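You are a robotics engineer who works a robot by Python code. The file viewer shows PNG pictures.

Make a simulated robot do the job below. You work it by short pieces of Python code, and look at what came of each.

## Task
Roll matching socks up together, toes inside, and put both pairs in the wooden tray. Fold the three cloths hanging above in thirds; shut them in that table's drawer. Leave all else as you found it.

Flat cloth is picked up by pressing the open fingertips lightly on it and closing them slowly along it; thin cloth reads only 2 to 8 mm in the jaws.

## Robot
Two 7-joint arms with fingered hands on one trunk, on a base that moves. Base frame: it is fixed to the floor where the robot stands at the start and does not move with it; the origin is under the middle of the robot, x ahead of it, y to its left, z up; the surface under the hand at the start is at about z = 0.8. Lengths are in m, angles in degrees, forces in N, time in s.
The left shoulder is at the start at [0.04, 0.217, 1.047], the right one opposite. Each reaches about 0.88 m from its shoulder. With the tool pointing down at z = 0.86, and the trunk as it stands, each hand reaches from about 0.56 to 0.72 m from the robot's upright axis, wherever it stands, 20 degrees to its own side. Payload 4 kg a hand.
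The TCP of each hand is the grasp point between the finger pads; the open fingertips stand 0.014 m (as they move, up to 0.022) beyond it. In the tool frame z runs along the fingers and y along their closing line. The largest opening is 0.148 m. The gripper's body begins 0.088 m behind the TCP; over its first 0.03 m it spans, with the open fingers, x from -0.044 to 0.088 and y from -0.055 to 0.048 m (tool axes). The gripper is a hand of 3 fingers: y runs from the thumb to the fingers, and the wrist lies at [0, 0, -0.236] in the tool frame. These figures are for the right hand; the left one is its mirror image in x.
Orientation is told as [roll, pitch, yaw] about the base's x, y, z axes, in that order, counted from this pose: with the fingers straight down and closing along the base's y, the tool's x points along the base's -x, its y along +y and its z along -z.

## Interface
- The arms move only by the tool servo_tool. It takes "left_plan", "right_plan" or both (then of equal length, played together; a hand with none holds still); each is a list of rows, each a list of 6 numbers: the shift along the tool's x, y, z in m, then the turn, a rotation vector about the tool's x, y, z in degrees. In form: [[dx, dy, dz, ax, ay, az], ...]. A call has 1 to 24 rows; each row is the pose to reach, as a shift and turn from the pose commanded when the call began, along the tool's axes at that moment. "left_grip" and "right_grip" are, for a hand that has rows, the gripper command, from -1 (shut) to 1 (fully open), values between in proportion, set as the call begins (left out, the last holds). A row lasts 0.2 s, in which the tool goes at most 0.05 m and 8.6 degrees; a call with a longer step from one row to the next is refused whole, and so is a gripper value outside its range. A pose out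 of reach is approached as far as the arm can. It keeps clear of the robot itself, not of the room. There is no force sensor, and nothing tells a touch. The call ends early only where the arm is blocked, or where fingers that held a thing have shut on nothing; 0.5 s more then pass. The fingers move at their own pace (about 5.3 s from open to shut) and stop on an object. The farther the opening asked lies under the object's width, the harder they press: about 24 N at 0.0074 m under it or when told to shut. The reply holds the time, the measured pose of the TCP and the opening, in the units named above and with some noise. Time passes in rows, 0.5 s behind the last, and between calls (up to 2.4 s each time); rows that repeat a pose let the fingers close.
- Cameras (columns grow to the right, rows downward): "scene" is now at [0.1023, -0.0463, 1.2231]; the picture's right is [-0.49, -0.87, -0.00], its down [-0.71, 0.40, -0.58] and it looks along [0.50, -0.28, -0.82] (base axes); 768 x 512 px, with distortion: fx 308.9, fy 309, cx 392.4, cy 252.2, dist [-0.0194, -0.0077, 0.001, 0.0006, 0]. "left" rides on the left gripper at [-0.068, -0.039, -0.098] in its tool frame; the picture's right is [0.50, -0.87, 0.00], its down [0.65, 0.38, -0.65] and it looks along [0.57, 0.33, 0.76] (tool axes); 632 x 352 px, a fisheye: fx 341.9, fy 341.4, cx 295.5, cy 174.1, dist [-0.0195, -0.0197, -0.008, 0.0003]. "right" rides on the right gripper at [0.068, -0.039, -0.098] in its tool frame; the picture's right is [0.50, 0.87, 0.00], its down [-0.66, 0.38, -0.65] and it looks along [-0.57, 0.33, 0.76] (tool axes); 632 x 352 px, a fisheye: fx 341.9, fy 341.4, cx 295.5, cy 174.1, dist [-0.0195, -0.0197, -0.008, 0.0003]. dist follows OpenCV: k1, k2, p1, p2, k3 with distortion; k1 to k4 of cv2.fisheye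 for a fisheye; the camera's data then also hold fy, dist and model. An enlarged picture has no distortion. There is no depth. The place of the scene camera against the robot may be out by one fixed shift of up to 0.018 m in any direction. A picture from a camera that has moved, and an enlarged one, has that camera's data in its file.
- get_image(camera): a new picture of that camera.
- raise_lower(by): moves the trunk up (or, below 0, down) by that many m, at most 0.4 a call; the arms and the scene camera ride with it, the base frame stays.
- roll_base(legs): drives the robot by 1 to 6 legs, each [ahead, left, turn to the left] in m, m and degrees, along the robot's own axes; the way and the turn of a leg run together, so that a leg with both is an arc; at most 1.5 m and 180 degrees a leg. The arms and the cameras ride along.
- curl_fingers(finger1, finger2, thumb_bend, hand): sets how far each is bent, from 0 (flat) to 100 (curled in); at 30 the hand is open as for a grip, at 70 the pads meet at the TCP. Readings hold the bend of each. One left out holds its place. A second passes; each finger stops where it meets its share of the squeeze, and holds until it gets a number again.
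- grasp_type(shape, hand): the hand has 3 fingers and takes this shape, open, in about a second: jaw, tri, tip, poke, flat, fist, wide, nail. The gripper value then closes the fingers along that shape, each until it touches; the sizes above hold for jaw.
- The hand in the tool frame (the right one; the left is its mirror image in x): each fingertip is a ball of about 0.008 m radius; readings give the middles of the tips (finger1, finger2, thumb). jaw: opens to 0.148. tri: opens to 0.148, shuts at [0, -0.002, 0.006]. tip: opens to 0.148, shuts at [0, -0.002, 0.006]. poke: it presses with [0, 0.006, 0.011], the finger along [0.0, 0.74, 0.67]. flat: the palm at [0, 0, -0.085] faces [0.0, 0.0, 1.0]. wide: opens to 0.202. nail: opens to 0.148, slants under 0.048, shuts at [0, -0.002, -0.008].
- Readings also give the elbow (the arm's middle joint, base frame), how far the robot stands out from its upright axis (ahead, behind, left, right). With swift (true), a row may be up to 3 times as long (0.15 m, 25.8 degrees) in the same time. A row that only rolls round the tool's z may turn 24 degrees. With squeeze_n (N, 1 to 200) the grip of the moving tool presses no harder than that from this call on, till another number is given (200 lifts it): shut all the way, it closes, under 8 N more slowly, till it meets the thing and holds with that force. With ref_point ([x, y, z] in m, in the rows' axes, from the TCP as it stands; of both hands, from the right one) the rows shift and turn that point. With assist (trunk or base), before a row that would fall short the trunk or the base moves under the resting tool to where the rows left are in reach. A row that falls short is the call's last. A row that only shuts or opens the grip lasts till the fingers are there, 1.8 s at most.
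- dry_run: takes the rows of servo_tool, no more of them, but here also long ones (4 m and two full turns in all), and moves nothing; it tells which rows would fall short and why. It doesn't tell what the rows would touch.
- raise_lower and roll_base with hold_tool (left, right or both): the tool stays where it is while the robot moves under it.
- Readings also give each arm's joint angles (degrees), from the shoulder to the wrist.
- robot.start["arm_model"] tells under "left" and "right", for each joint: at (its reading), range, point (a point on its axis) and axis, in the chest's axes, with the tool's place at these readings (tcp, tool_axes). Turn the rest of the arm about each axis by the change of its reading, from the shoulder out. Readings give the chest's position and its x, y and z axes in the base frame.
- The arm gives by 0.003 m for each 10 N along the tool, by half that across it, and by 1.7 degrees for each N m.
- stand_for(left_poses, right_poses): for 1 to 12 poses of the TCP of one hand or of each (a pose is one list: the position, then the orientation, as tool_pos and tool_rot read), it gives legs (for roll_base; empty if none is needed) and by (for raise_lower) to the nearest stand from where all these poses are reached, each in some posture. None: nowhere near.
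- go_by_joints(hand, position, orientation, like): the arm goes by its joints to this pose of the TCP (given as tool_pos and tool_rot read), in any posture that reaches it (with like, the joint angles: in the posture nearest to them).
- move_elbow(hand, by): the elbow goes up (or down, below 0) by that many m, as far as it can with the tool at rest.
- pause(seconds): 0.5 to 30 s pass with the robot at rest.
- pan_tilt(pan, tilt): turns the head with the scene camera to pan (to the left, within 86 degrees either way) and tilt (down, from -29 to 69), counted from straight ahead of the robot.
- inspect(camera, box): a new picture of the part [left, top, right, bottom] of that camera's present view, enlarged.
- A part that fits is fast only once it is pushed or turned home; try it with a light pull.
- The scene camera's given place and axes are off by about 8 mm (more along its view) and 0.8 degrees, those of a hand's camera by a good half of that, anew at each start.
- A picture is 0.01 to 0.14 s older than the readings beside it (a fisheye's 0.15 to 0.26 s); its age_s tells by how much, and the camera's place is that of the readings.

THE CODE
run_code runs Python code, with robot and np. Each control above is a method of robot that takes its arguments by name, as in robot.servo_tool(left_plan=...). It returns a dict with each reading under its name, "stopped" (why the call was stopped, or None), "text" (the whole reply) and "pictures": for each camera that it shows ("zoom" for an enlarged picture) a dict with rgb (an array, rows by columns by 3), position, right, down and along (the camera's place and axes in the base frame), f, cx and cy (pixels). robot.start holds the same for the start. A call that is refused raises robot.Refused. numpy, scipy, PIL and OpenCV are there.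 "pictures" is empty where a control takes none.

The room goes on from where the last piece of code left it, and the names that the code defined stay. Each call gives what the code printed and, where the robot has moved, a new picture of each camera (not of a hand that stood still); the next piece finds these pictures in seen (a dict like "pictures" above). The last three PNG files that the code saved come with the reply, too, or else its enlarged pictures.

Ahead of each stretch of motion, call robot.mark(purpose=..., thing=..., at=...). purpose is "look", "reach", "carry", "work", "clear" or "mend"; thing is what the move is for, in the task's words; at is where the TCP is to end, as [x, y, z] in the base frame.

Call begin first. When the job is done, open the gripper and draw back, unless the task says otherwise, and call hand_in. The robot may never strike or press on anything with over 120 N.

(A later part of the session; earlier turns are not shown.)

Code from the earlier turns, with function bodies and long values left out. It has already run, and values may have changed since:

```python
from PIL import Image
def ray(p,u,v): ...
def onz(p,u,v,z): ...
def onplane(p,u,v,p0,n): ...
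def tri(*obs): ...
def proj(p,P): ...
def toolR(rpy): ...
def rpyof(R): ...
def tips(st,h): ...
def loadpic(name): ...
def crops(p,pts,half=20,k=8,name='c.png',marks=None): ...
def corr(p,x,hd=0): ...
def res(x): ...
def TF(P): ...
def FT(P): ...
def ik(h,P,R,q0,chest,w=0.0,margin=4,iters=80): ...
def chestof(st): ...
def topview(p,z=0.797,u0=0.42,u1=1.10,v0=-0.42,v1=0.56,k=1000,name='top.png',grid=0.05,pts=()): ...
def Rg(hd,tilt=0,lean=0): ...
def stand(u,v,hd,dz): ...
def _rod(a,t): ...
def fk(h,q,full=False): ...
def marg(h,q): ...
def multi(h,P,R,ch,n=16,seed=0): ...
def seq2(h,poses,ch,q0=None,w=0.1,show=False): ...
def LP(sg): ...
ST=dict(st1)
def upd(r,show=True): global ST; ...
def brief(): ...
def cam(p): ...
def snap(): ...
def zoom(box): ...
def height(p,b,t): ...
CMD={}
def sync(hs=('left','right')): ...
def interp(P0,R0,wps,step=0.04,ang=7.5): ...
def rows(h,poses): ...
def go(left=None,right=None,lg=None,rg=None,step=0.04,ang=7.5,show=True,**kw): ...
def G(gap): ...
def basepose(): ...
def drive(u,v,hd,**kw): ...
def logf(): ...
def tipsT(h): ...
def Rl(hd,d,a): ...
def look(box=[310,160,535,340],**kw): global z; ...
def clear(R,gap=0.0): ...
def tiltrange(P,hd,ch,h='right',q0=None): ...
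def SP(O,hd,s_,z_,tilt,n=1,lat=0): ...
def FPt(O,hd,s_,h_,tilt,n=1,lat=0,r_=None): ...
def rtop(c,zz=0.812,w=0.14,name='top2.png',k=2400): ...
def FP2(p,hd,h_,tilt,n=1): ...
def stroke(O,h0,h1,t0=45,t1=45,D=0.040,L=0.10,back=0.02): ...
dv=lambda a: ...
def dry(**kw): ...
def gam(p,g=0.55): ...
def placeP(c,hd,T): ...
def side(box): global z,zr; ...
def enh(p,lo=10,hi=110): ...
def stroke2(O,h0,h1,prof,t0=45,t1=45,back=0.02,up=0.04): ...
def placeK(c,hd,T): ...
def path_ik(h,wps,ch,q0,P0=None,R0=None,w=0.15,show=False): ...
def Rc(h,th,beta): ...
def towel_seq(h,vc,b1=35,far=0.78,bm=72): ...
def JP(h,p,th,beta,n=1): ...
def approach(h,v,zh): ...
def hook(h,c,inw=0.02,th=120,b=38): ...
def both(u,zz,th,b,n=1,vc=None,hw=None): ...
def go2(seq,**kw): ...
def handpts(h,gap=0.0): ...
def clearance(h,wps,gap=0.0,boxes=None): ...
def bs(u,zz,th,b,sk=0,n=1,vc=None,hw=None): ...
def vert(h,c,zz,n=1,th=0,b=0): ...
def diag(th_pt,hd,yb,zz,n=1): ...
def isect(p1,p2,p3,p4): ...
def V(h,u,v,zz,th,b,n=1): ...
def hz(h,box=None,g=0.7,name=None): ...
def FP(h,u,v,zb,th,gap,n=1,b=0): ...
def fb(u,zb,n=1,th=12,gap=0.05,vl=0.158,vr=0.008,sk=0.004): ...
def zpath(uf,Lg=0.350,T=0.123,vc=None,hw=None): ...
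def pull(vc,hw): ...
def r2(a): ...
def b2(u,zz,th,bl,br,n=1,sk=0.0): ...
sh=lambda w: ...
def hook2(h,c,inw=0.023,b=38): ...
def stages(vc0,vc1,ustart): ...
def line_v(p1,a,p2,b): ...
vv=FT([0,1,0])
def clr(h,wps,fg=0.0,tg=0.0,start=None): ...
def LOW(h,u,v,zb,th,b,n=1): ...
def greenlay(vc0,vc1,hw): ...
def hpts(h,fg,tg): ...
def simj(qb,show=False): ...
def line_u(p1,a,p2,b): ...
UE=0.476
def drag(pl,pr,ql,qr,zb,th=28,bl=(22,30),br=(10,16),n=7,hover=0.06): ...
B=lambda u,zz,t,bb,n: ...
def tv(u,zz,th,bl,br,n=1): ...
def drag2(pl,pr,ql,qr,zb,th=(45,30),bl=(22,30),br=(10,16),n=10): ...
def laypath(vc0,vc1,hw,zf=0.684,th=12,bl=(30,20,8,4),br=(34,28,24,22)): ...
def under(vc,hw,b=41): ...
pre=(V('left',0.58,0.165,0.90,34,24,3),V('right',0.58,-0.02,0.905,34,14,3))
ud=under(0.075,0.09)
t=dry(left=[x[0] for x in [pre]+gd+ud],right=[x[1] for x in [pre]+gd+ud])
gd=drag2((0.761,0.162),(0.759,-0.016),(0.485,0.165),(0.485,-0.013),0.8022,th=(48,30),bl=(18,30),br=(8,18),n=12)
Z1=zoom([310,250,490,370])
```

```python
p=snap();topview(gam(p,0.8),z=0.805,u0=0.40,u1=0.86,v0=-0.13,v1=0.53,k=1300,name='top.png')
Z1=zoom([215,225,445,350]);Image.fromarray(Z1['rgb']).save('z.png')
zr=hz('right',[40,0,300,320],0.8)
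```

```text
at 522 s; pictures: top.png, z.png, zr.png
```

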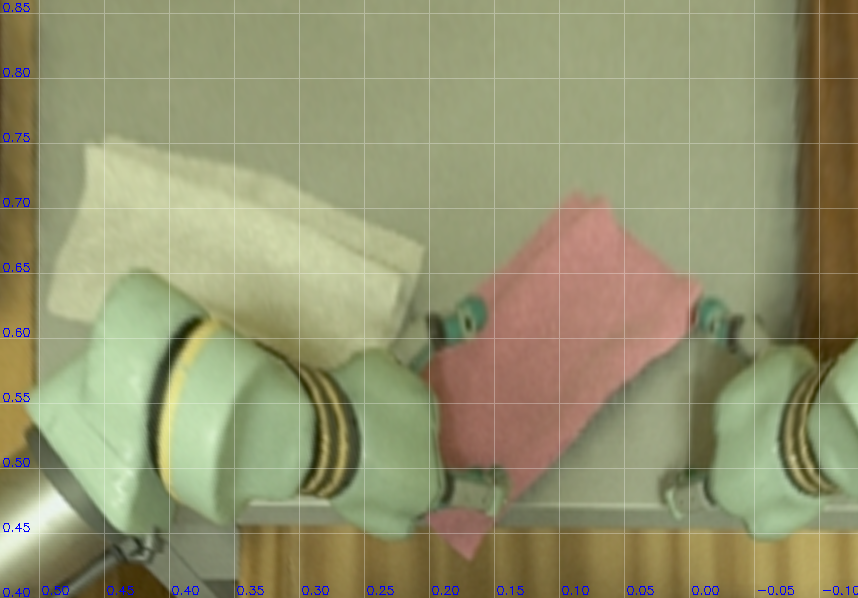

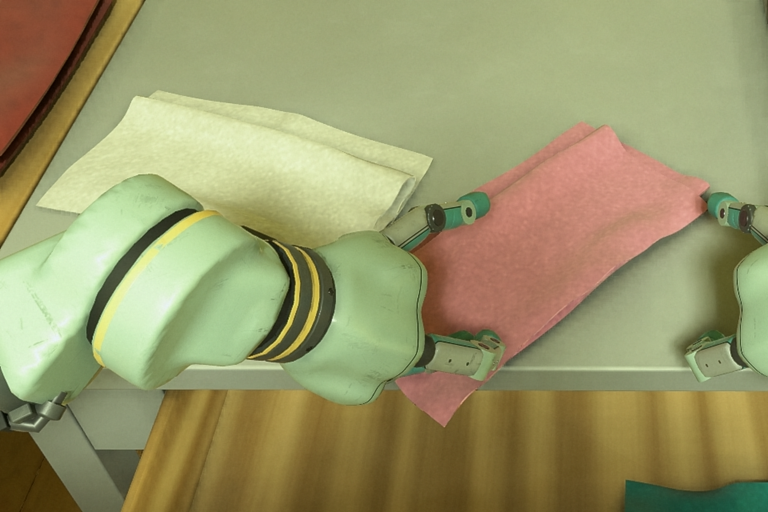

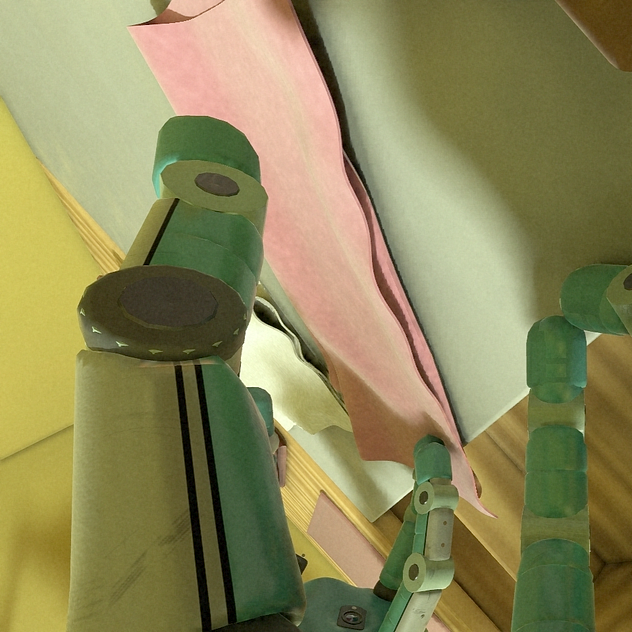

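```python
A0=np.array([0.4955,0.177]);B0=np.array([0.637,0.056]);A1=np.array([0.486,0.168]);zb=0.7995
rel=B0-A0;a0=np.arctan2(rel[1],rel[0]);rr=np.linalg.norm(rel);print(np.degrees(a0),rr)
F=lambda a,b,zl_,zr_,br,m:(LOW('left',a[0],a[1],zl_,30,28,m),LOW('right',b[0],b[1],zr_,30,br,m))
seq=[F([0.487,0.167],[0.50,0.0],0.822,0.85,18,2),F(A0,B0,0.825,0.85,18,4),F(A0,B0,zb+0.008,zb+0.008,18,2),F(A0,B0,zb,zb,18,3)]
for s in np.linspace(0,1,7)[1:]:
    a=A0+(A1-A0)*s;an=a0+(-np.pi/2-a0)*s;seq.append(F(a,a+rr*np.array([np.cos(an),np.sin(an)]),zb,zb,18-3*s,2))
seq.append((seq[-1][0],seq[-1][1]))
for i,h in enumerate(('left','right')): print(clr(h,[x[i] for x in seq],0,0.08))
robot.mark(purpose='mend',thing='pink cloth',at=list(FT([0.486,-0.018,0.816])))
go2(seq)
Z1=zoom([310,250,490,370]);Image.fromarray(Z1['rgb']).save('z.png')
```

```text
-40.534535829292466 0.18618069180234562
{'top': -0.001}
{'top': 0.0, 'tray': 0.014}
['every row is in reach']
t 527.8 stopped None base [-0.062  0.088] 0.0 chest z 1.1461
  left [0.4858 0.1644 0.8183] [-33.1, 24.0, 37.9] gap 0.0743 [70.0, 69.0, 31.0] q [  53   39  -65  110 -148   70   38] el [0.23 0.51 0.97]
  right [ 0.4868 -0.0122  0.8175] [-31.0, -13.2, 60.7] gap 0.0747 [70.0, 69.0, 30.0] q [  64   37  -80  112 -159   81   50] el [ 0.26 -0.33  1.02]
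  err {'left': array([0.    , 0.0006, 0.0005]), 'right': array([ 0.0004, -0.0002,  0.0007])}
at 528 s; pictures: scene, right, z.png
```

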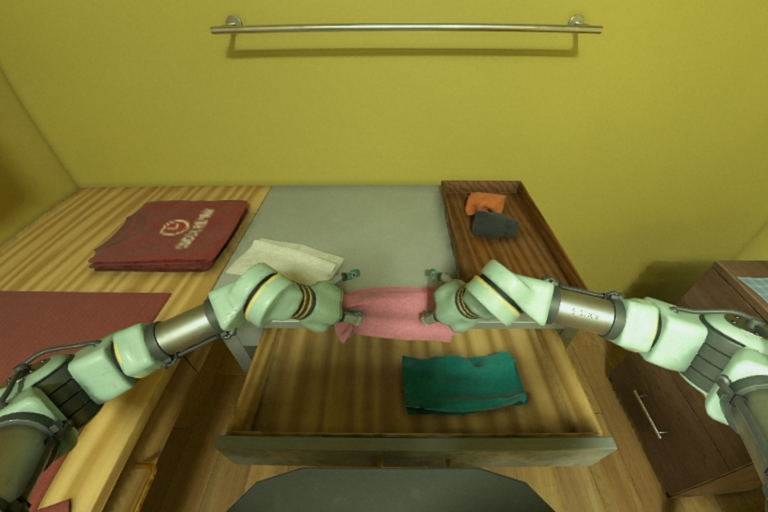

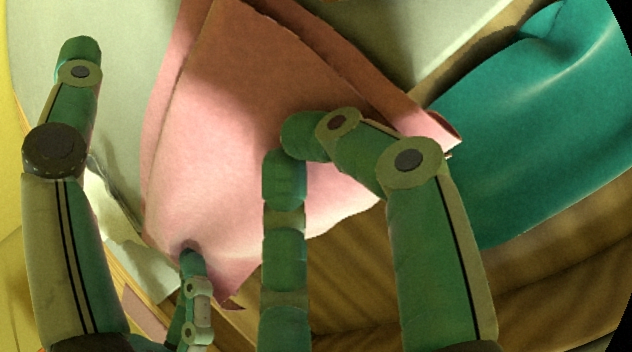

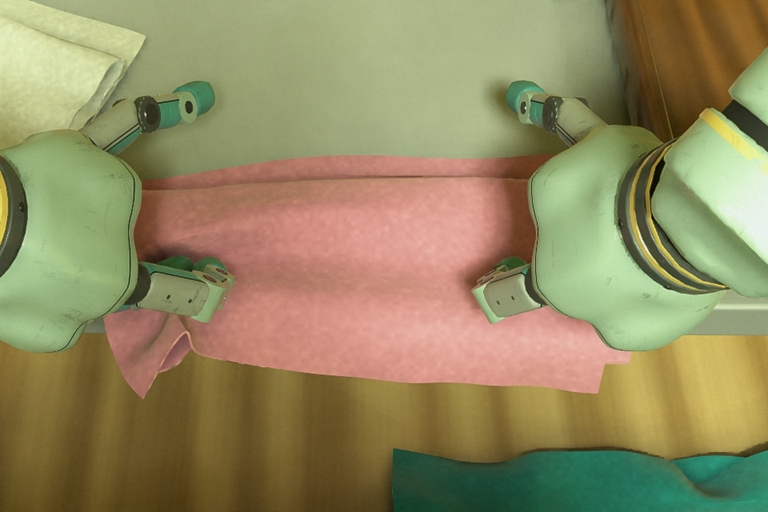

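```python
seq=[F([0.485,0.168],[0.485,-0.018],0.84,0.84,17,3)]+under(0.075,0.09)[:2]
robot.mark(purpose='reach',thing='pink cloth',at=list(FT([0.46,-0.015,0.793])))
go2(seq)
Z1=zoom([310,260,490,380]);Image.fromarray(Z1['rgb']).save('z.png')
```

```text
['every row is in reach']
t 530.4 stopped None base [-0.062  0.088] 0.0 chest z 1.1458
  left [0.4047 0.1697 0.8058] [-56.0, 29.9, 16.4] gap 0.0762 [69.0, 69.0, 31.0] q [  30   50  -58  120 -144   35   33] el [0.12 0.57 0.94]
  right [ 0.4049 -0.0202  0.806 ] [-56.1, -30.2, 89.8] gap 0.0762 [69.0, 69.0, 30.0] q [  36   55  -67  119 -143   27   40] el [ 0.13 -0.42  0.97]
  err {'left': array([-0.0001,  0.0004,  0.    ]), 'right': array([ 0.0001, -0.0009,  0.0002])}
at 530 s; pictures: scene, right, left, z.png
```

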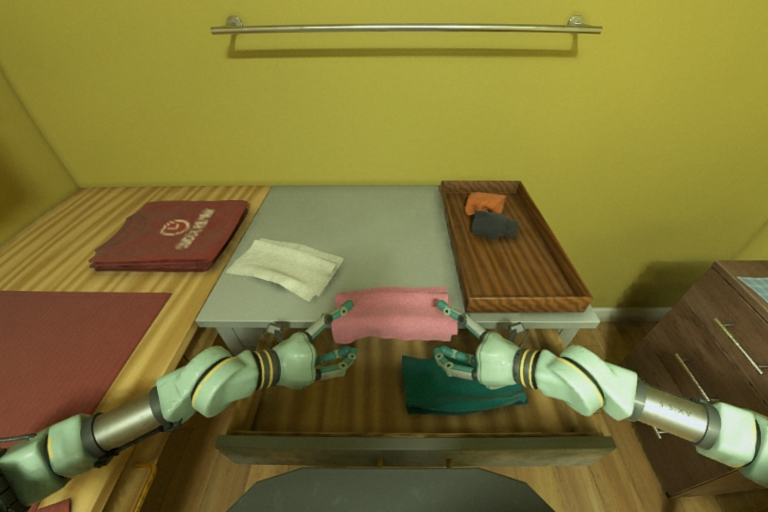

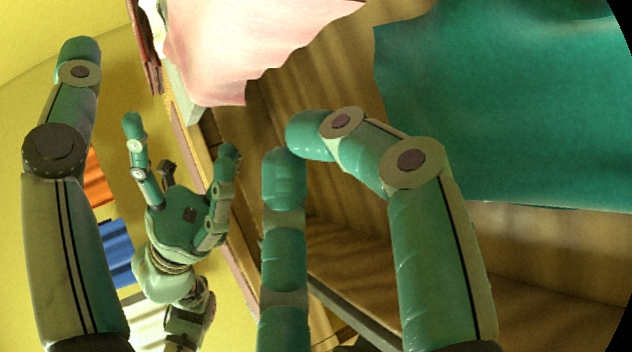

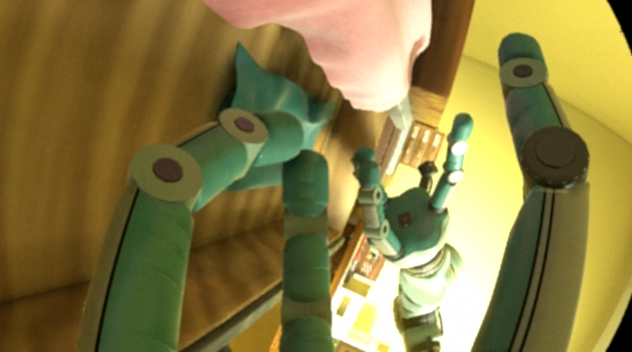

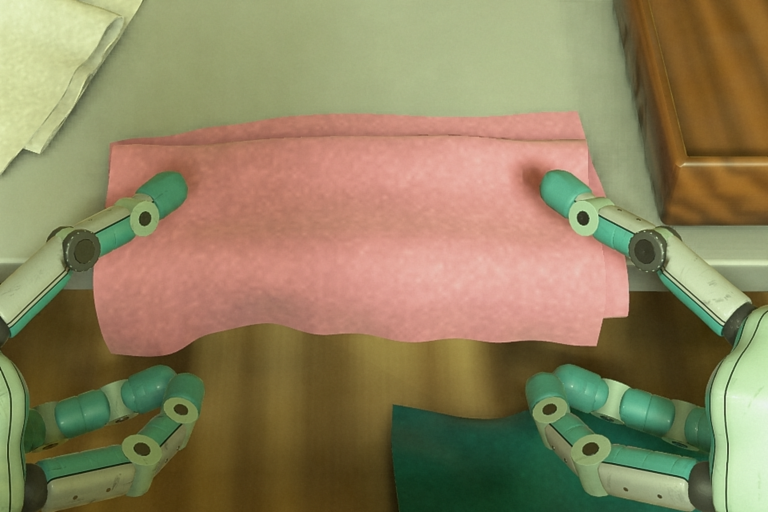

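```python
def TH(h,u,v,zb,th,b,n=1):
    R=Rc(h,th,b);return (list(np.array([u,v,zb+0.008])-TF(R@np.array([0,-0.078,0.006]))),R,n)
VC=0.075;HW=0.09
L=[JP('left',[0.41,0.165,0.775],50,45,3),JP('left',[0.415,0.165,0.758],54,44,2),JP('left',[0.42,0.165,0.756],54,44,3),JP('left',[0.42,0.165,0.756],54,44,3),JP('left',[0.42,0.165,0.756],54,44,2)]
R_=[JP('right',[0.412,-0.015,0.762],48,44,3),TH('right',0.499,-0.015,0.81,48,42,2),TH('right',0.499,-0.015,0.7995,48,42,3),TH('right',0.485,-0.015,0.7995,48,42,3),TH('right',0.485,-0.015,0.7995,48,42,2)]
def hpts(h,fg,tg):
    A=handpts(h,fg)
    if tg>0.06: A[:3]=[[0,-0.074,-0.05,0.013],[0,-0.077,-0.016,0.012],[0,-0.078,0.006,0.008]]
    else: A[:4]=handpts(h,tg)[:4]
    return A
print(clr('right',R_,0,0.08),clr('left',L,0,0.08))
go2(list(zip(L,R_)))
Z1=zoom([310,260,490,380]);Image.fromarray(Z1['rgb']).save('z.png')
```

```text
{'top': -0.001, 'tray': 0.024} {'front': 0.025, 'top': 0.016}
['every row is in reach']
t 533.0 stopped None base [-0.062  0.088] 0.0 chest z 1.1464
  left [0.419  0.1693 0.7615] [-62.5, 23.9, 14.9] gap 0.0762 [69.0, 69.0, 31.0] q [  20   44  -51  112 -149   27   24] el [0.09 0.54 0.89]
  right [ 0.4302 -0.0201  0.7523] [-56.1, -26.8, 87.1] gap 0.0762 [69.0, 69.0, 30.0] q [  31   49  -65  110 -148   26   37] el [ 0.13 -0.39  0.93]
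  err {'left': array([ 0.0001,  0.0002, -0.0003]), 'right': array([ 0.0008, -0.0011, -0.0002])}
at 533 s; pictures: scene, right, left, z.png
```

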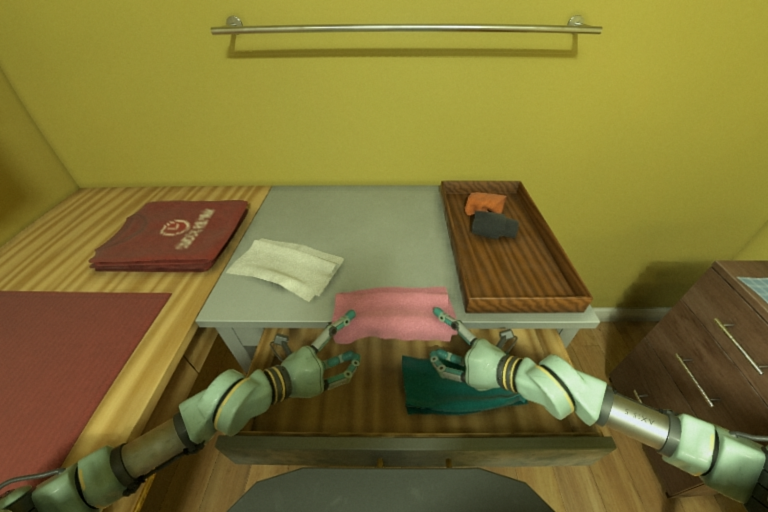

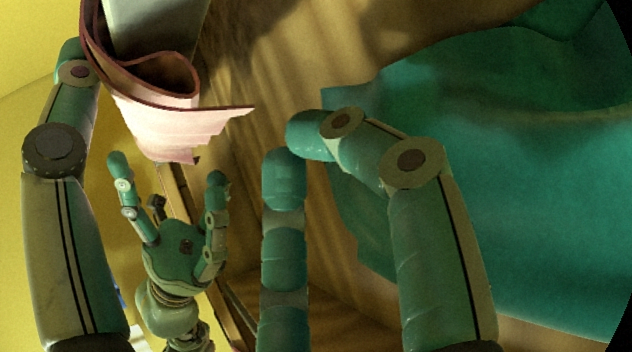

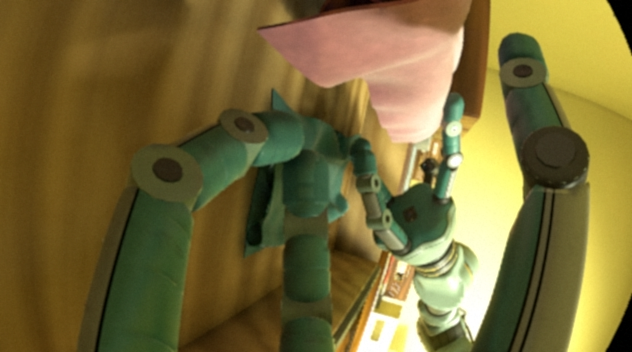

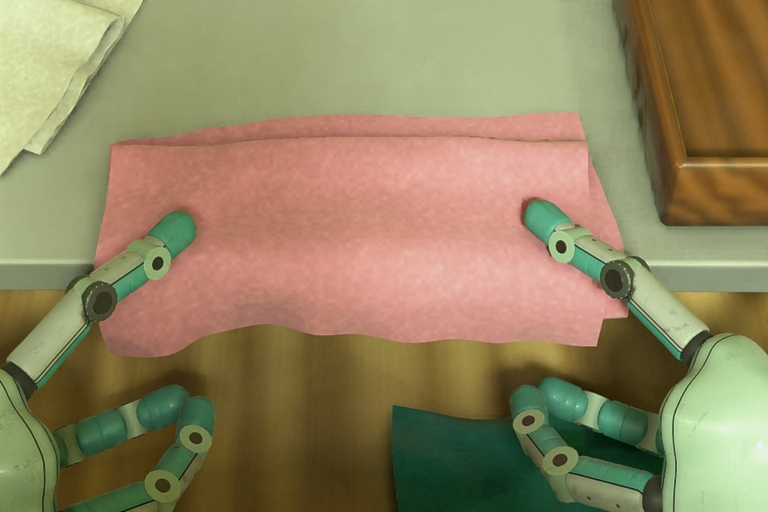

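```python
for h in('left','right'): print(np.round(tipsT(h),4),np.round(proj(Z1,tips(ST,h))))
print(np.round(proj(Z1,FT([[0.476,0.0,0.80]]))))
HR=seen['right'];HL=seen['left']
for nm,obs in(('loopR',[(Z1,627,317),(HR,197,92)]),('hemR',[(Z1,598,346),(HR,253,107)]),('hemL',[(Z1,113,353),(HL,258,29)])):
    x,e=tri(*obs);print(nm,np.round(TF(x),4),e)
zr=hz('right',[40,0,300,200],0.8);zl=hz('left',[240,0,500,170],0.8)
```

```text
[[0.4247 0.1714 0.7513]
 [0.4152 0.1596 0.7584]
 [0.4722 0.1657 0.8286]] [[163. 403.]
 [184. 413.]
 [169. 230.]]
[[ 0.4341 -0.0217  0.7416]
 [ 0.4262 -0.0089  0.7496]
 [ 0.4909 -0.0166  0.8139]] [[546. 395.]
 [524. 401.]
 [537. 217.]]
[[505. 258.]]
loopR [ 0.4542 -0.0603  0.7845] [0.0024, 0.0024]
hemR [ 0.4486 -0.0466  0.7682] [0.0028, 0.0028]
hemL [0.4557 0.2006 0.7503] [0.0016, 0.0016]
at 533 s; pictures: zr.png, zl.png
```

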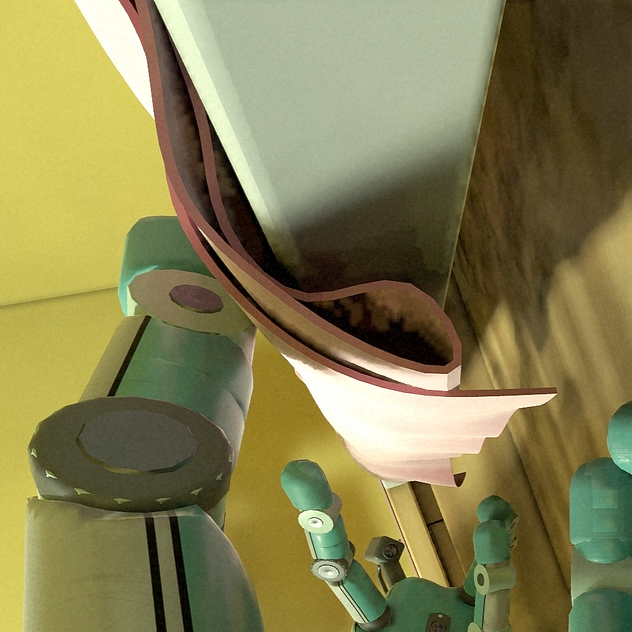

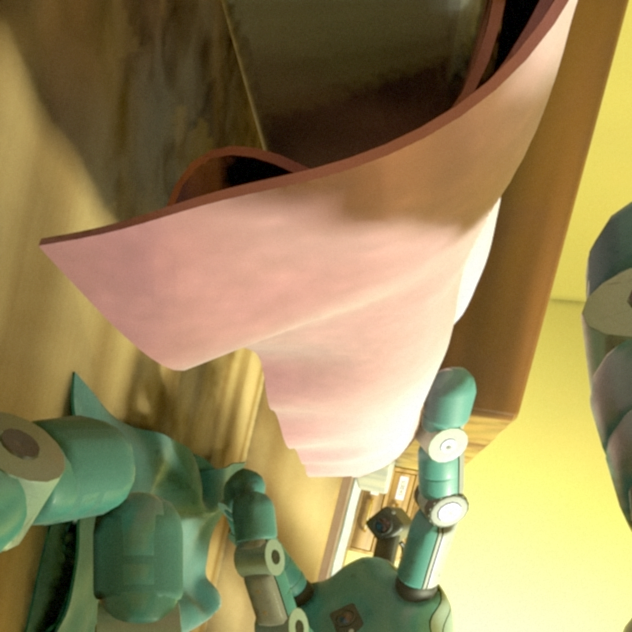

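```python
print(ST['left_fingertips'],ST['right_fingertips'])
YT=np.mean([ST['left_fingertips'][2],ST['right_fingertips'][2]],0);YT[0]=0;print(YT)
def TH(h,u,v,zb,th,b,n=1):
    R=Rc(h,th,b);return (list(np.array([u,v,zb+0.008])-TF(R@YT)),R,n)
def hpts(h,fg,tg):
    A=handpts(h,fg)
    if tg>0.06: A[:3]=[[0,-0.074,-0.05,0.013],[0,-0.077,-0.016,0.012],[0,YT[1],YT[2],0.008]]
    else: A[:4]=handpts(h,tg)[:4]
    return A
print(np.round(TF(CMD['right'][0]+CMD['right'][1]@YT),4))
```

```text
[[-0.0089, 0.0049, 0.0062], [0.0078, 0.0047, 0.0059], [-0.0002, -0.0856, 0.0052]] [[0.0079, 0.0053, 0.0064], [-0.0091, 0.0047, 0.0067], [0.0, -0.0864, 0.0048]]
[ 0.    -0.086  0.005]
[ 0.4898 -0.0157  0.8139]
at 533 s; pictures: none, as the robot has not moved
```

```python
L=[TH('left',0.483,0.165,0.812,48,42,2),TH('left',0.483,0.165,0.7995,48,42,3),TH('left',0.497,0.165,0.7995,48,42,3),TH('left',0.497,0.165,0.7995,48,42,2)]
R_=[TH('right',0.491,-0.015,0.806,48,42,2),TH('right',0.491,-0.015,0.7995,48,42,3),TH('right',0.484,-0.015,0.7995,48,42,3),TH('right',0.484,-0.015,0.7995,48,42,2)]
print(clr('right',R_,0,0.08),clr('left',L,0,0.08))
go2(list(zip(L,R_)))
Z1=zoom([310,260,490,380]);Image.fromarray(Z1['rgb']).save('z.png')
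zr=hz('right',[40,0,340,220],0.8);zl=hz('left',[220,0,520,220],0.8)
```

```text
{'front': 0.029, 'top': -0.001} {'front': 0.028, 'top': -0.001}
['every row is in reach']
t 535.1 stopped None base [-0.062  0.088] 0.0 chest z 1.1464
  left [0.4364 0.1686 0.7464] [-56.6, 26.7, 19.2] gap 0.0771 [69.0, 69.0, 31.0] q [  23   42  -53  109 -146   33   24] el [0.11 0.53 0.89]
  right [ 0.4239 -0.0197  0.7466] [-56.2, -26.7, 86.7] gap 0.0775 [69.0, 69.0, 30.0] q [  29   48  -63  110 -150   26   37] el [ 0.12 -0.39  0.92]
  err {'left': array([-0.0003,  0.0002,  0.0003]), 'right': array([ 0.0002, -0.0013,  0.0005])}
at 535 s; pictures: scene, right, left, z.png, zr.png, zl.png
```

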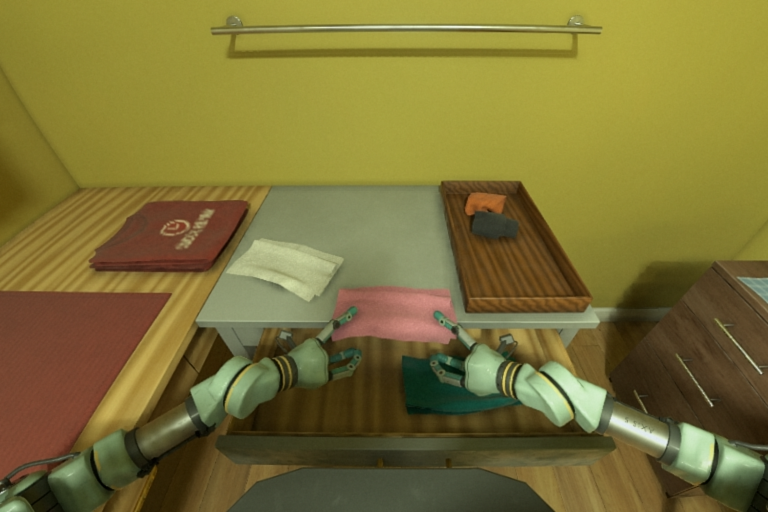

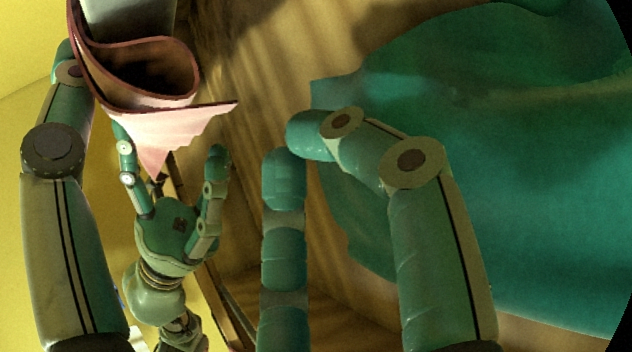

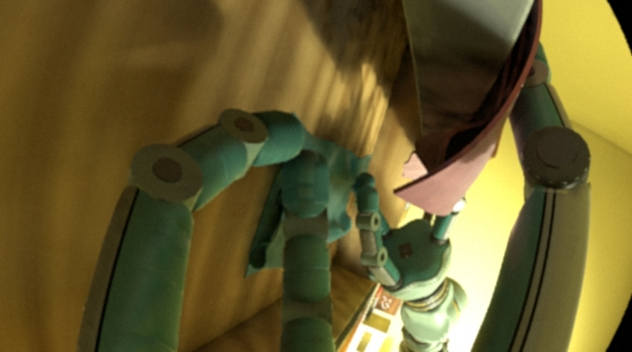

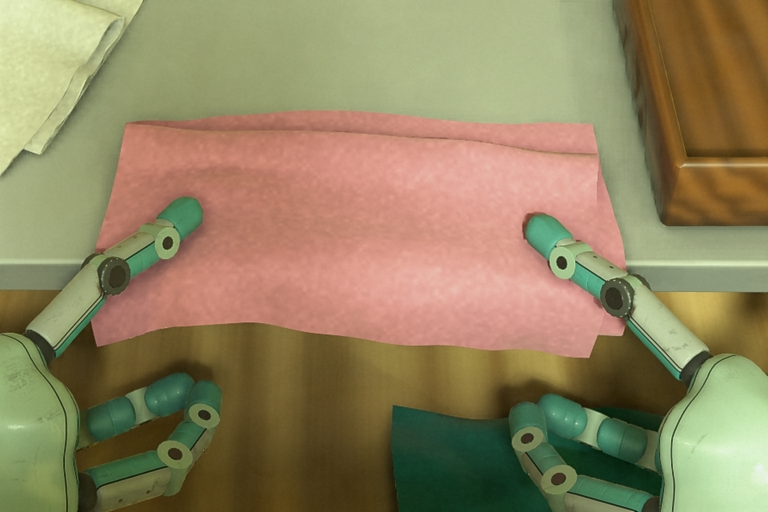

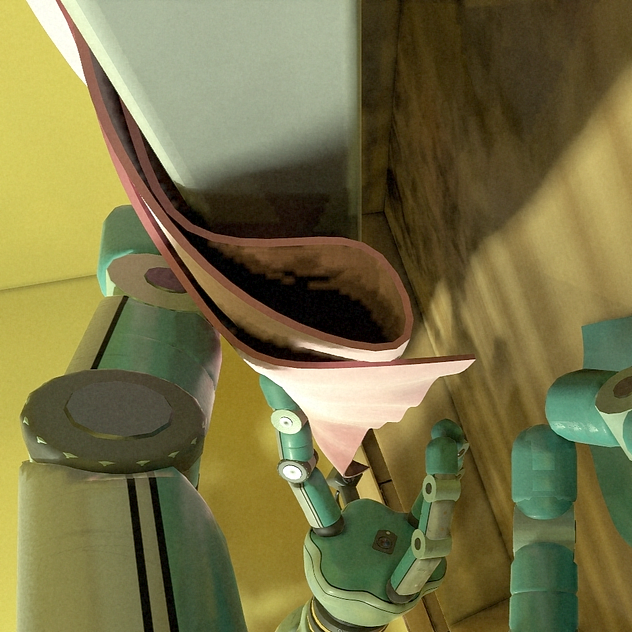

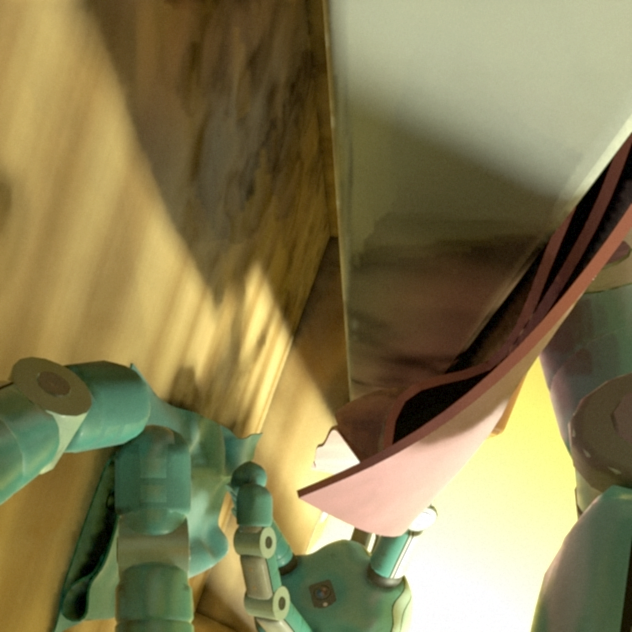

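```python
for nm,obs in(('loopR',[(Z1,623,335),(zr,405,345)]),('hemR',[(Z1,589,357),(zr,474,360)]),('hemL',[(Z1,97,346),(zl,299,493)])):
    x,e=tri(*obs);print(nm,np.round(TF(x),4),e)
for vw in(0.185,0.195): print(np.round(TF(onplane(zl,392,430,vv*vw,vv)),4))
print('edge top',line_v(zl,(590,165),zr,(140,95)),'edge bottom',line_v(zl,(337,200),zr,(361,100)))
B=lambda u,zz,t,bb,n: both(u,zz,t,bb,n,vc=0.075,hw=0.09)
ud=[B(0.44,0.747,53,42,2),B(0.461,0.747,59,41,3),B(0.4605,0.757,59,41,2),B(0.460,0.793,60,41,4)]
for i,h in enumerate(('left','right')): print(clr(h,[x[i] for x in ud],0,0.08))
dry(left=[x[0] for x in ud],right=[x[1] for x in ud])
```

```text
loopR [ 0.4471 -0.058   0.7796] [0.0024, 0.0024]
hemR [ 0.4445 -0.0421  0.7652] [0.0029, 0.0029]
hemL [0.4378 0.2015 0.7853] [0.0017, 0.0017]
[0.454  0.185  0.7954]
[0.4528 0.195  0.7952]
edge top [0.4632 0.7984] edge bottom [0.5017 0.7686]
{'front': 0.015, 'wallL': 0.022, 'top': 0.001}
{'front': 0.015, 'top': 0.001, 'tray': 0.019}
['every row is in reach']
at 535 s; pictures: scene
```

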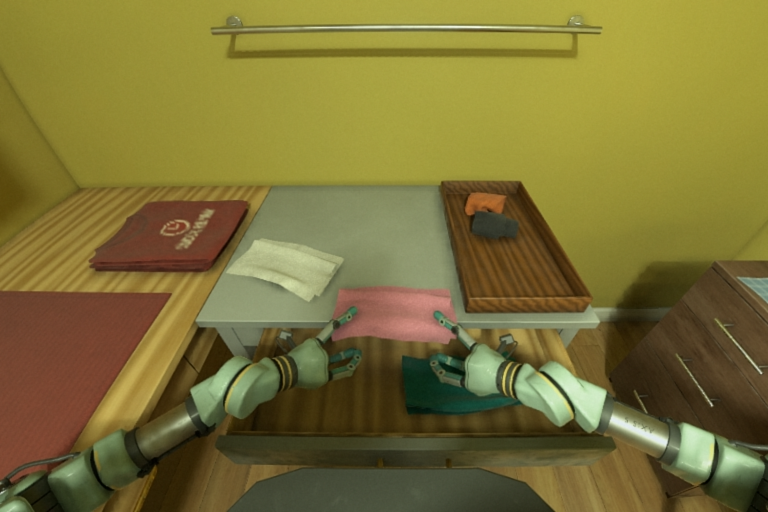

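```python
go(left=[TH('left',0.488,0.165,0.7995,48,42,2),TH('left',0.488,0.165,0.7995,48,42,1)],show=False)
ud=[B(0.432,0.749,53,42,2),B(0.461,0.748,59,41,3),B(0.4605,0.757,59,41,2),B(0.460,0.793,60,41,4)]
go2(ud)
Z1=zoom([310,260,490,380]);Image.fromarray(Z1['rgb']).save('z.png')
zr=hz('right',[180,30,420,270],0.8);zl=hz('left',[170,30,410,270],0.8)
```

```text
['every row is in reach']
t 539.0 stopped None base [-0.062  0.088] 0.0 chest z 1.1456
  left [0.4581 0.169  0.7986] [-66.5, 19.4, 16.0] gap 0.0768 [69.0, 69.0, 31.0] q [  20   40  -45  113 -153   33   20] el [0.1  0.52 0.88]
  right [ 0.4585 -0.0199  0.7988] [-66.2, -19.2, 90.1] gap 0.0768 [69.0, 69.0, 30.0] q [  23   44  -48  112 -150   29   23] el [ 0.1  -0.37  0.9 ]
  err {'left': array([ 0.    ,  0.0001, -0.0001]), 'right': array([ 0.0004, -0.0009,  0.0001])}
at 539 s; pictures: scene, right, left, z.png, zr.png, zl.png
```

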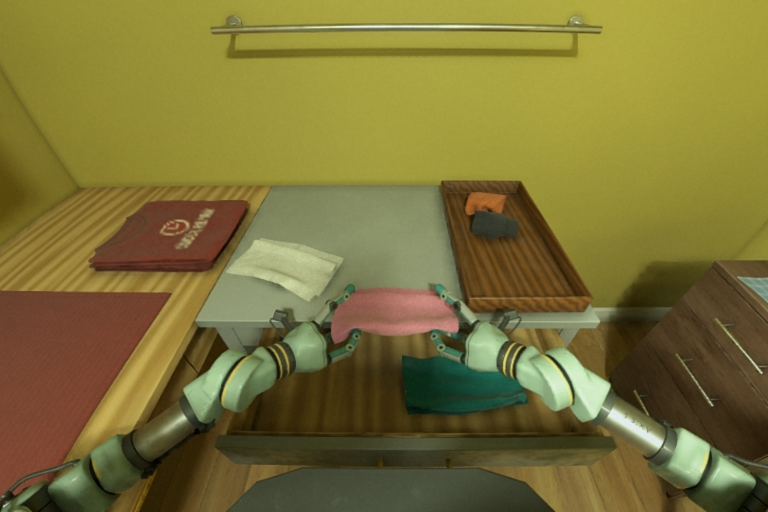

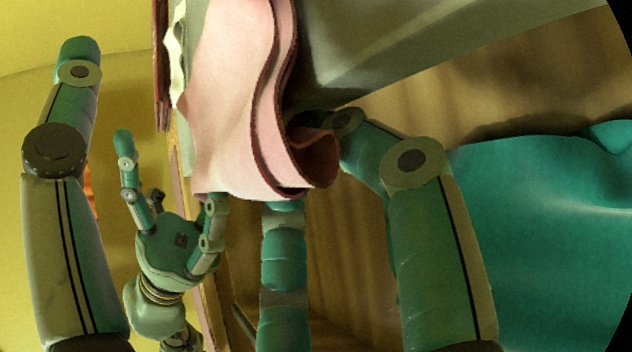

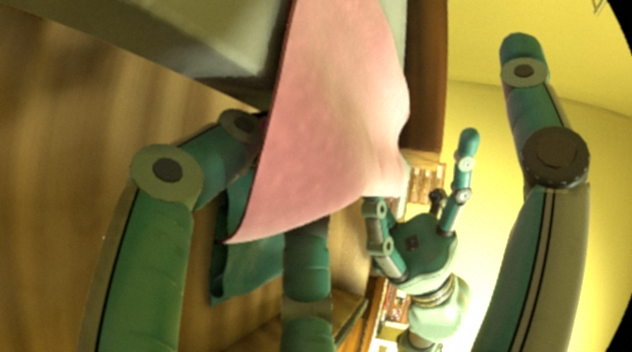

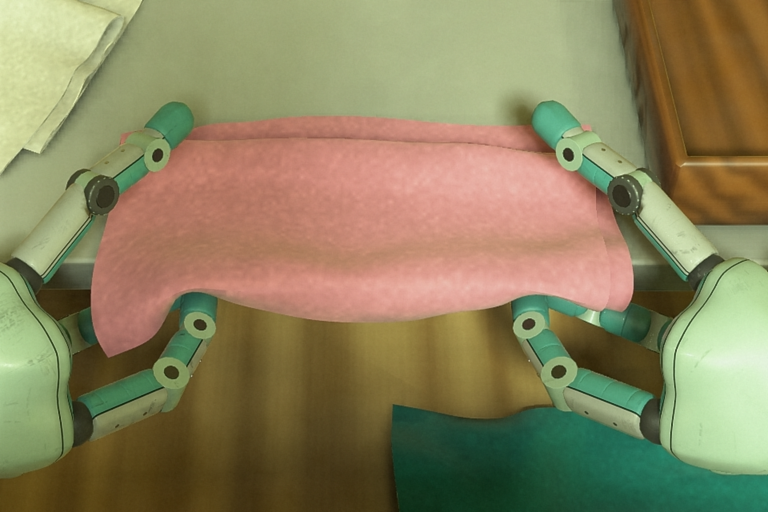

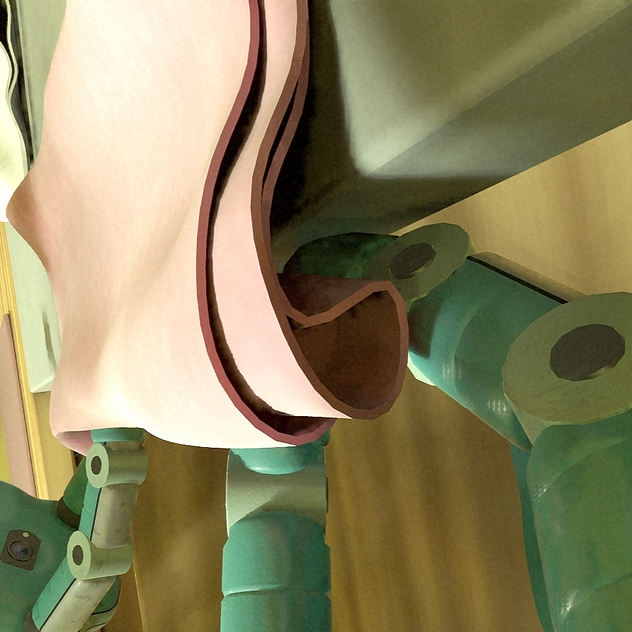

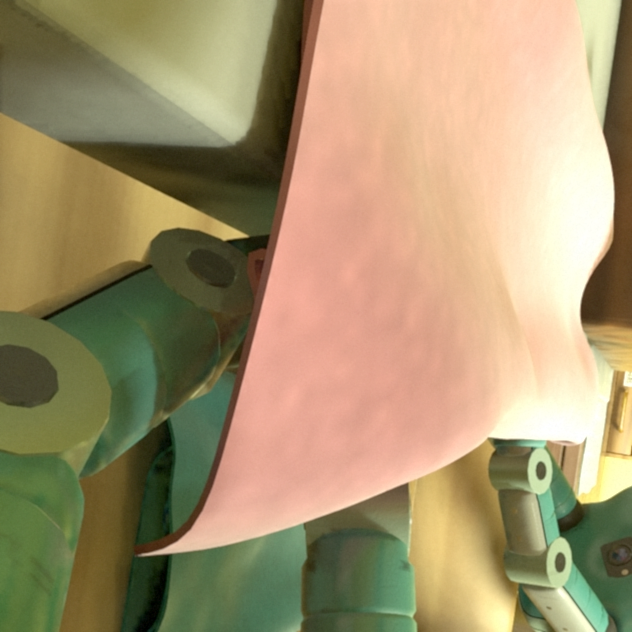

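```python
for h in('left','right'):
    r=upd(robot.curl_fingers(finger1=70,finger2=70,thumb_bend=74,hand=h),False);print(r[h+'_bend'],r[h+'_finger_gap'])
robot.mark(purpose='carry',thing='pink cloth',at=list(FT([0.464,-0.015,0.85])))
go2([B(0.462,0.82,56,41,2),B(0.464,0.85,50,40,2)])
Z1=zoom([310,250,490,370]);Image.fromarray(Z1['rgb']).save('z.png')
zr=hz('right',[180,0,440,260],0.8);zl=hz('left',[150,0,410,260],0.8)
```

```text
[68.0, 68.0, 69.0] 0.0046
[69.0, 69.0, 69.0] 0.0046
['every row is in reach']
t 543.3 stopped None base [-0.062  0.088] 0.0 chest z 1.1456
  left [0.4628 0.1691 0.856 ] [-57.2, 24.3, 20.4] gap 0.0036 [68.0, 68.0, 69.0] q [  32   43  -46  120 -150   54   25] el [0.15 0.53 0.92]
  right [ 0.4629 -0.0196  0.8562] [-57.2, -24.3, 85.6] gap 0.0042 [68.0, 69.0, 70.0] q [  34   47  -49  119 -147   49   27] el [ 0.14 -0.38  0.94]
  err {'left': array([-0.0002,  0.0002, -0.    ]), 'right': array([-0.0002, -0.0007,  0.0002])}
at 543 s; pictures: scene, right, left, z.png, zr.png, zl.png
```

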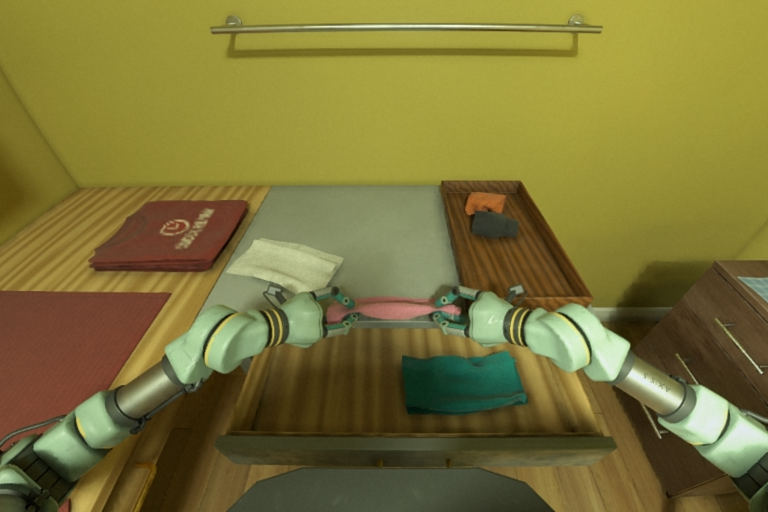

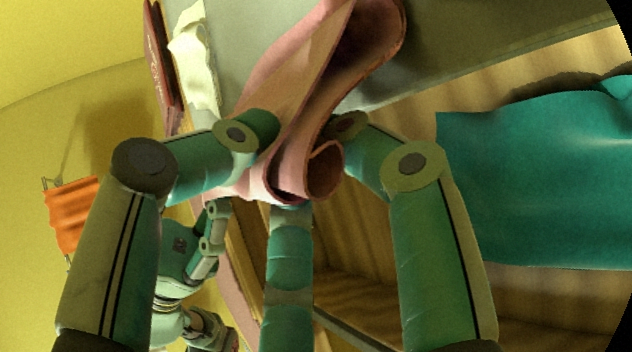

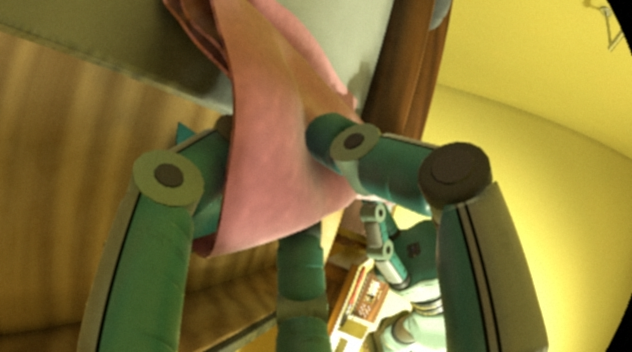

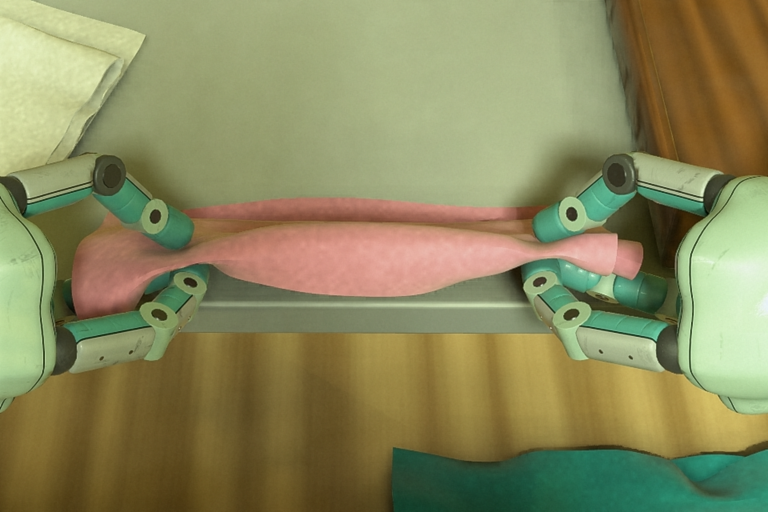

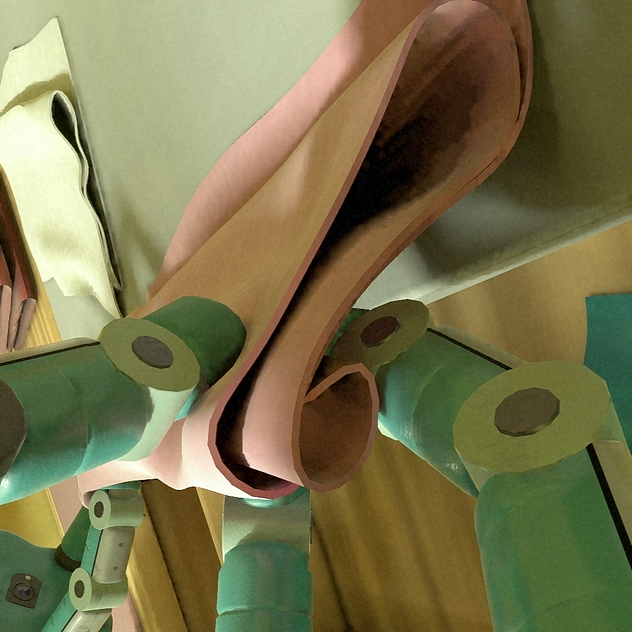

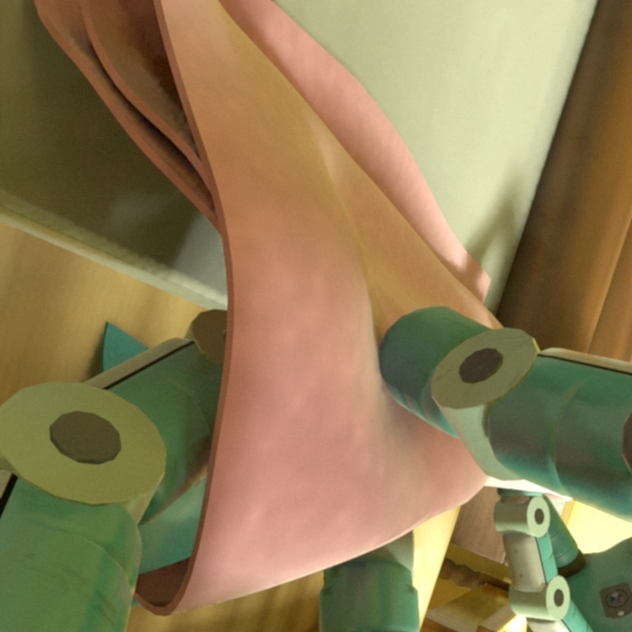

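```python
VC=0.192;HW=0.09
seq=[B(0.464,0.905,36,38,3),(JP('left',[0.44,0.21,0.912],24,32,3),JP('right',[0.44,0.03,0.912],24,36,3)),b2(0.425,0.86,16,22,30,4),b2(0.425,0.80,14,16,26,3),b2(0.425,0.788,14,14,26,2),b2(0.385,0.755,14,10,24,3),b2(0.352,0.727,14,6,22,3)]
for i,h in enumerate(('left','right')): print(clr(h,[x[i] for x in seq]))
dry(left=[x[0] for x in seq],right=[x[1] for x in seq])
robot.mark(purpose='carry',thing='pink cloth',at=list(FT([0.345,VC-HW,0.715])))
go2(seq[:4])
Z1=zoom([240,280,440,413]);Image.fromarray(Z1['rgb']).save('z.png')
```

```text
{'wallL': 0.017, 'top': 0.017}
{'top': 0.017}
['every row is in reach']
['every row is in reach']
t 547.3 stopped None base [-0.062  0.088] 0.0 chest z 1.1456
  left [0.4275 0.2836 0.8066] [-14.5, 15.5, 49.0] gap 0.0036 [68.0, 68.0, 69.0] q [  52   50  -60  114 -142   92   26] el [0.19 0.56 1.  ]
  right [0.4276 0.0989 0.8069] [-15.2, -25.0, 59.8] gap 0.0044 [68.0, 69.0, 70.0] q [  56   24  -69  107 -149   89   44] el [ 0.27 -0.26  0.96]
  err {'left': array([ 0.    , -0.0001,  0.    ]), 'right': array([ 0.    , -0.0005,  0.0007])}
at 547 s; pictures: scene, right, left, z.png
```

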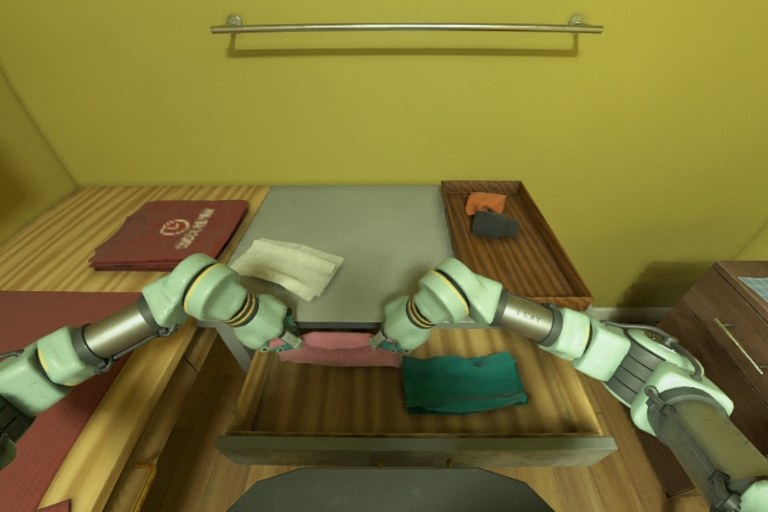

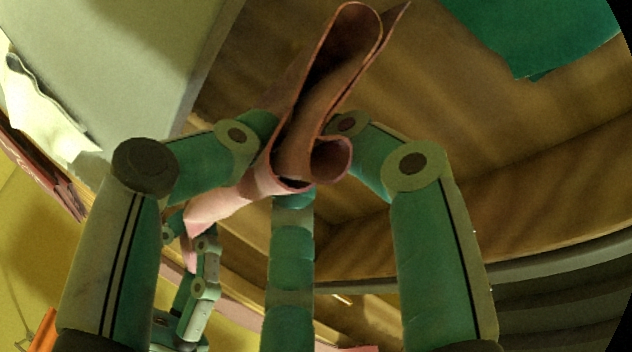

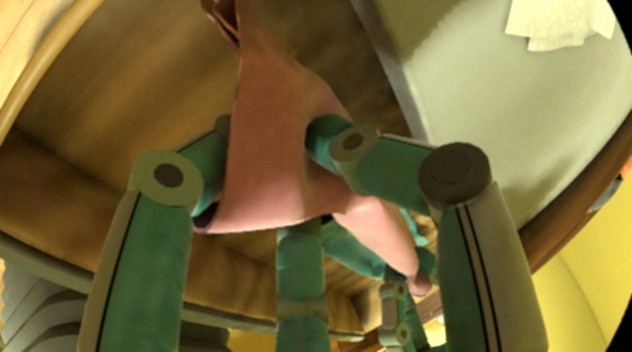

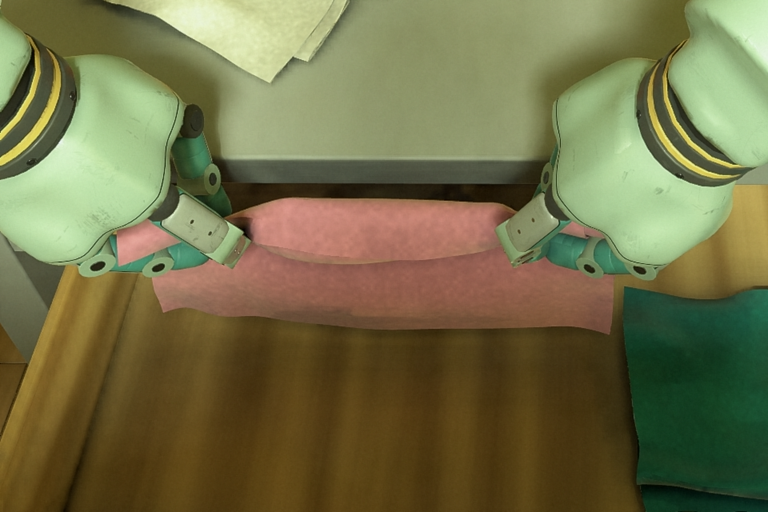

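```python
VC=0.196
seq=[b2(0.423,0.787,15,14,26,2),b2(0.395,0.772,17,11,25,3),b2(0.365,0.748,18,8,23,3),b2(0.346,0.722,18,6,22,3),b2(0.345,0.717,18,6,22,2)]
for i,h in enumerate(('left','right')): print(clr(h,[x[i] for x in seq]),clr(h,[x[i] for x in seq[3:]],0.026,0.026,(FT(seq[3][i][0]),seq[3][i][1])))
go2(seq)
Z1=zoom([240,320,440,453]);Image.fromarray(gam(Z1,0.8)['rgb']).save('z.png')
```

```text
{'front': 0.019, 'wallL': 0.013, 'top': 0.019, 'floor': 0.024} {'front': 0.019, 'wallL': 0.005, 'floor': 0.021}
{'front': 0.015, 'top': 0.019, 'floor': 0.023} {'front': 0.015, 'floor': 0.017}
['every row is in reach']
t 550.4 stopped None base [-0.062  0.088] 0.0 chest z 1.1456
  left [0.3473 0.2864 0.7244] [-18.1, 5.8, 51.2] gap 0.0034 [67.0, 68.0, 69.0] q [  58   52  -93  127 -164   84   57] el [0.19 0.57 1.01]
  right [0.3476 0.1033 0.724 ] [-19.4, -20.9, 60.3] gap 0.0044 [68.0, 69.0, 70.0] q [  64   25 -102  117 -165   74   80] el [ 0.29 -0.26  0.99]
  err {'left': array([ 0.0003, -0.0003,  0.0005]), 'right': array([ 0.0005, -0.0004,  0.0005])}
at 550 s; pictures: scene, right, left, z.png
```

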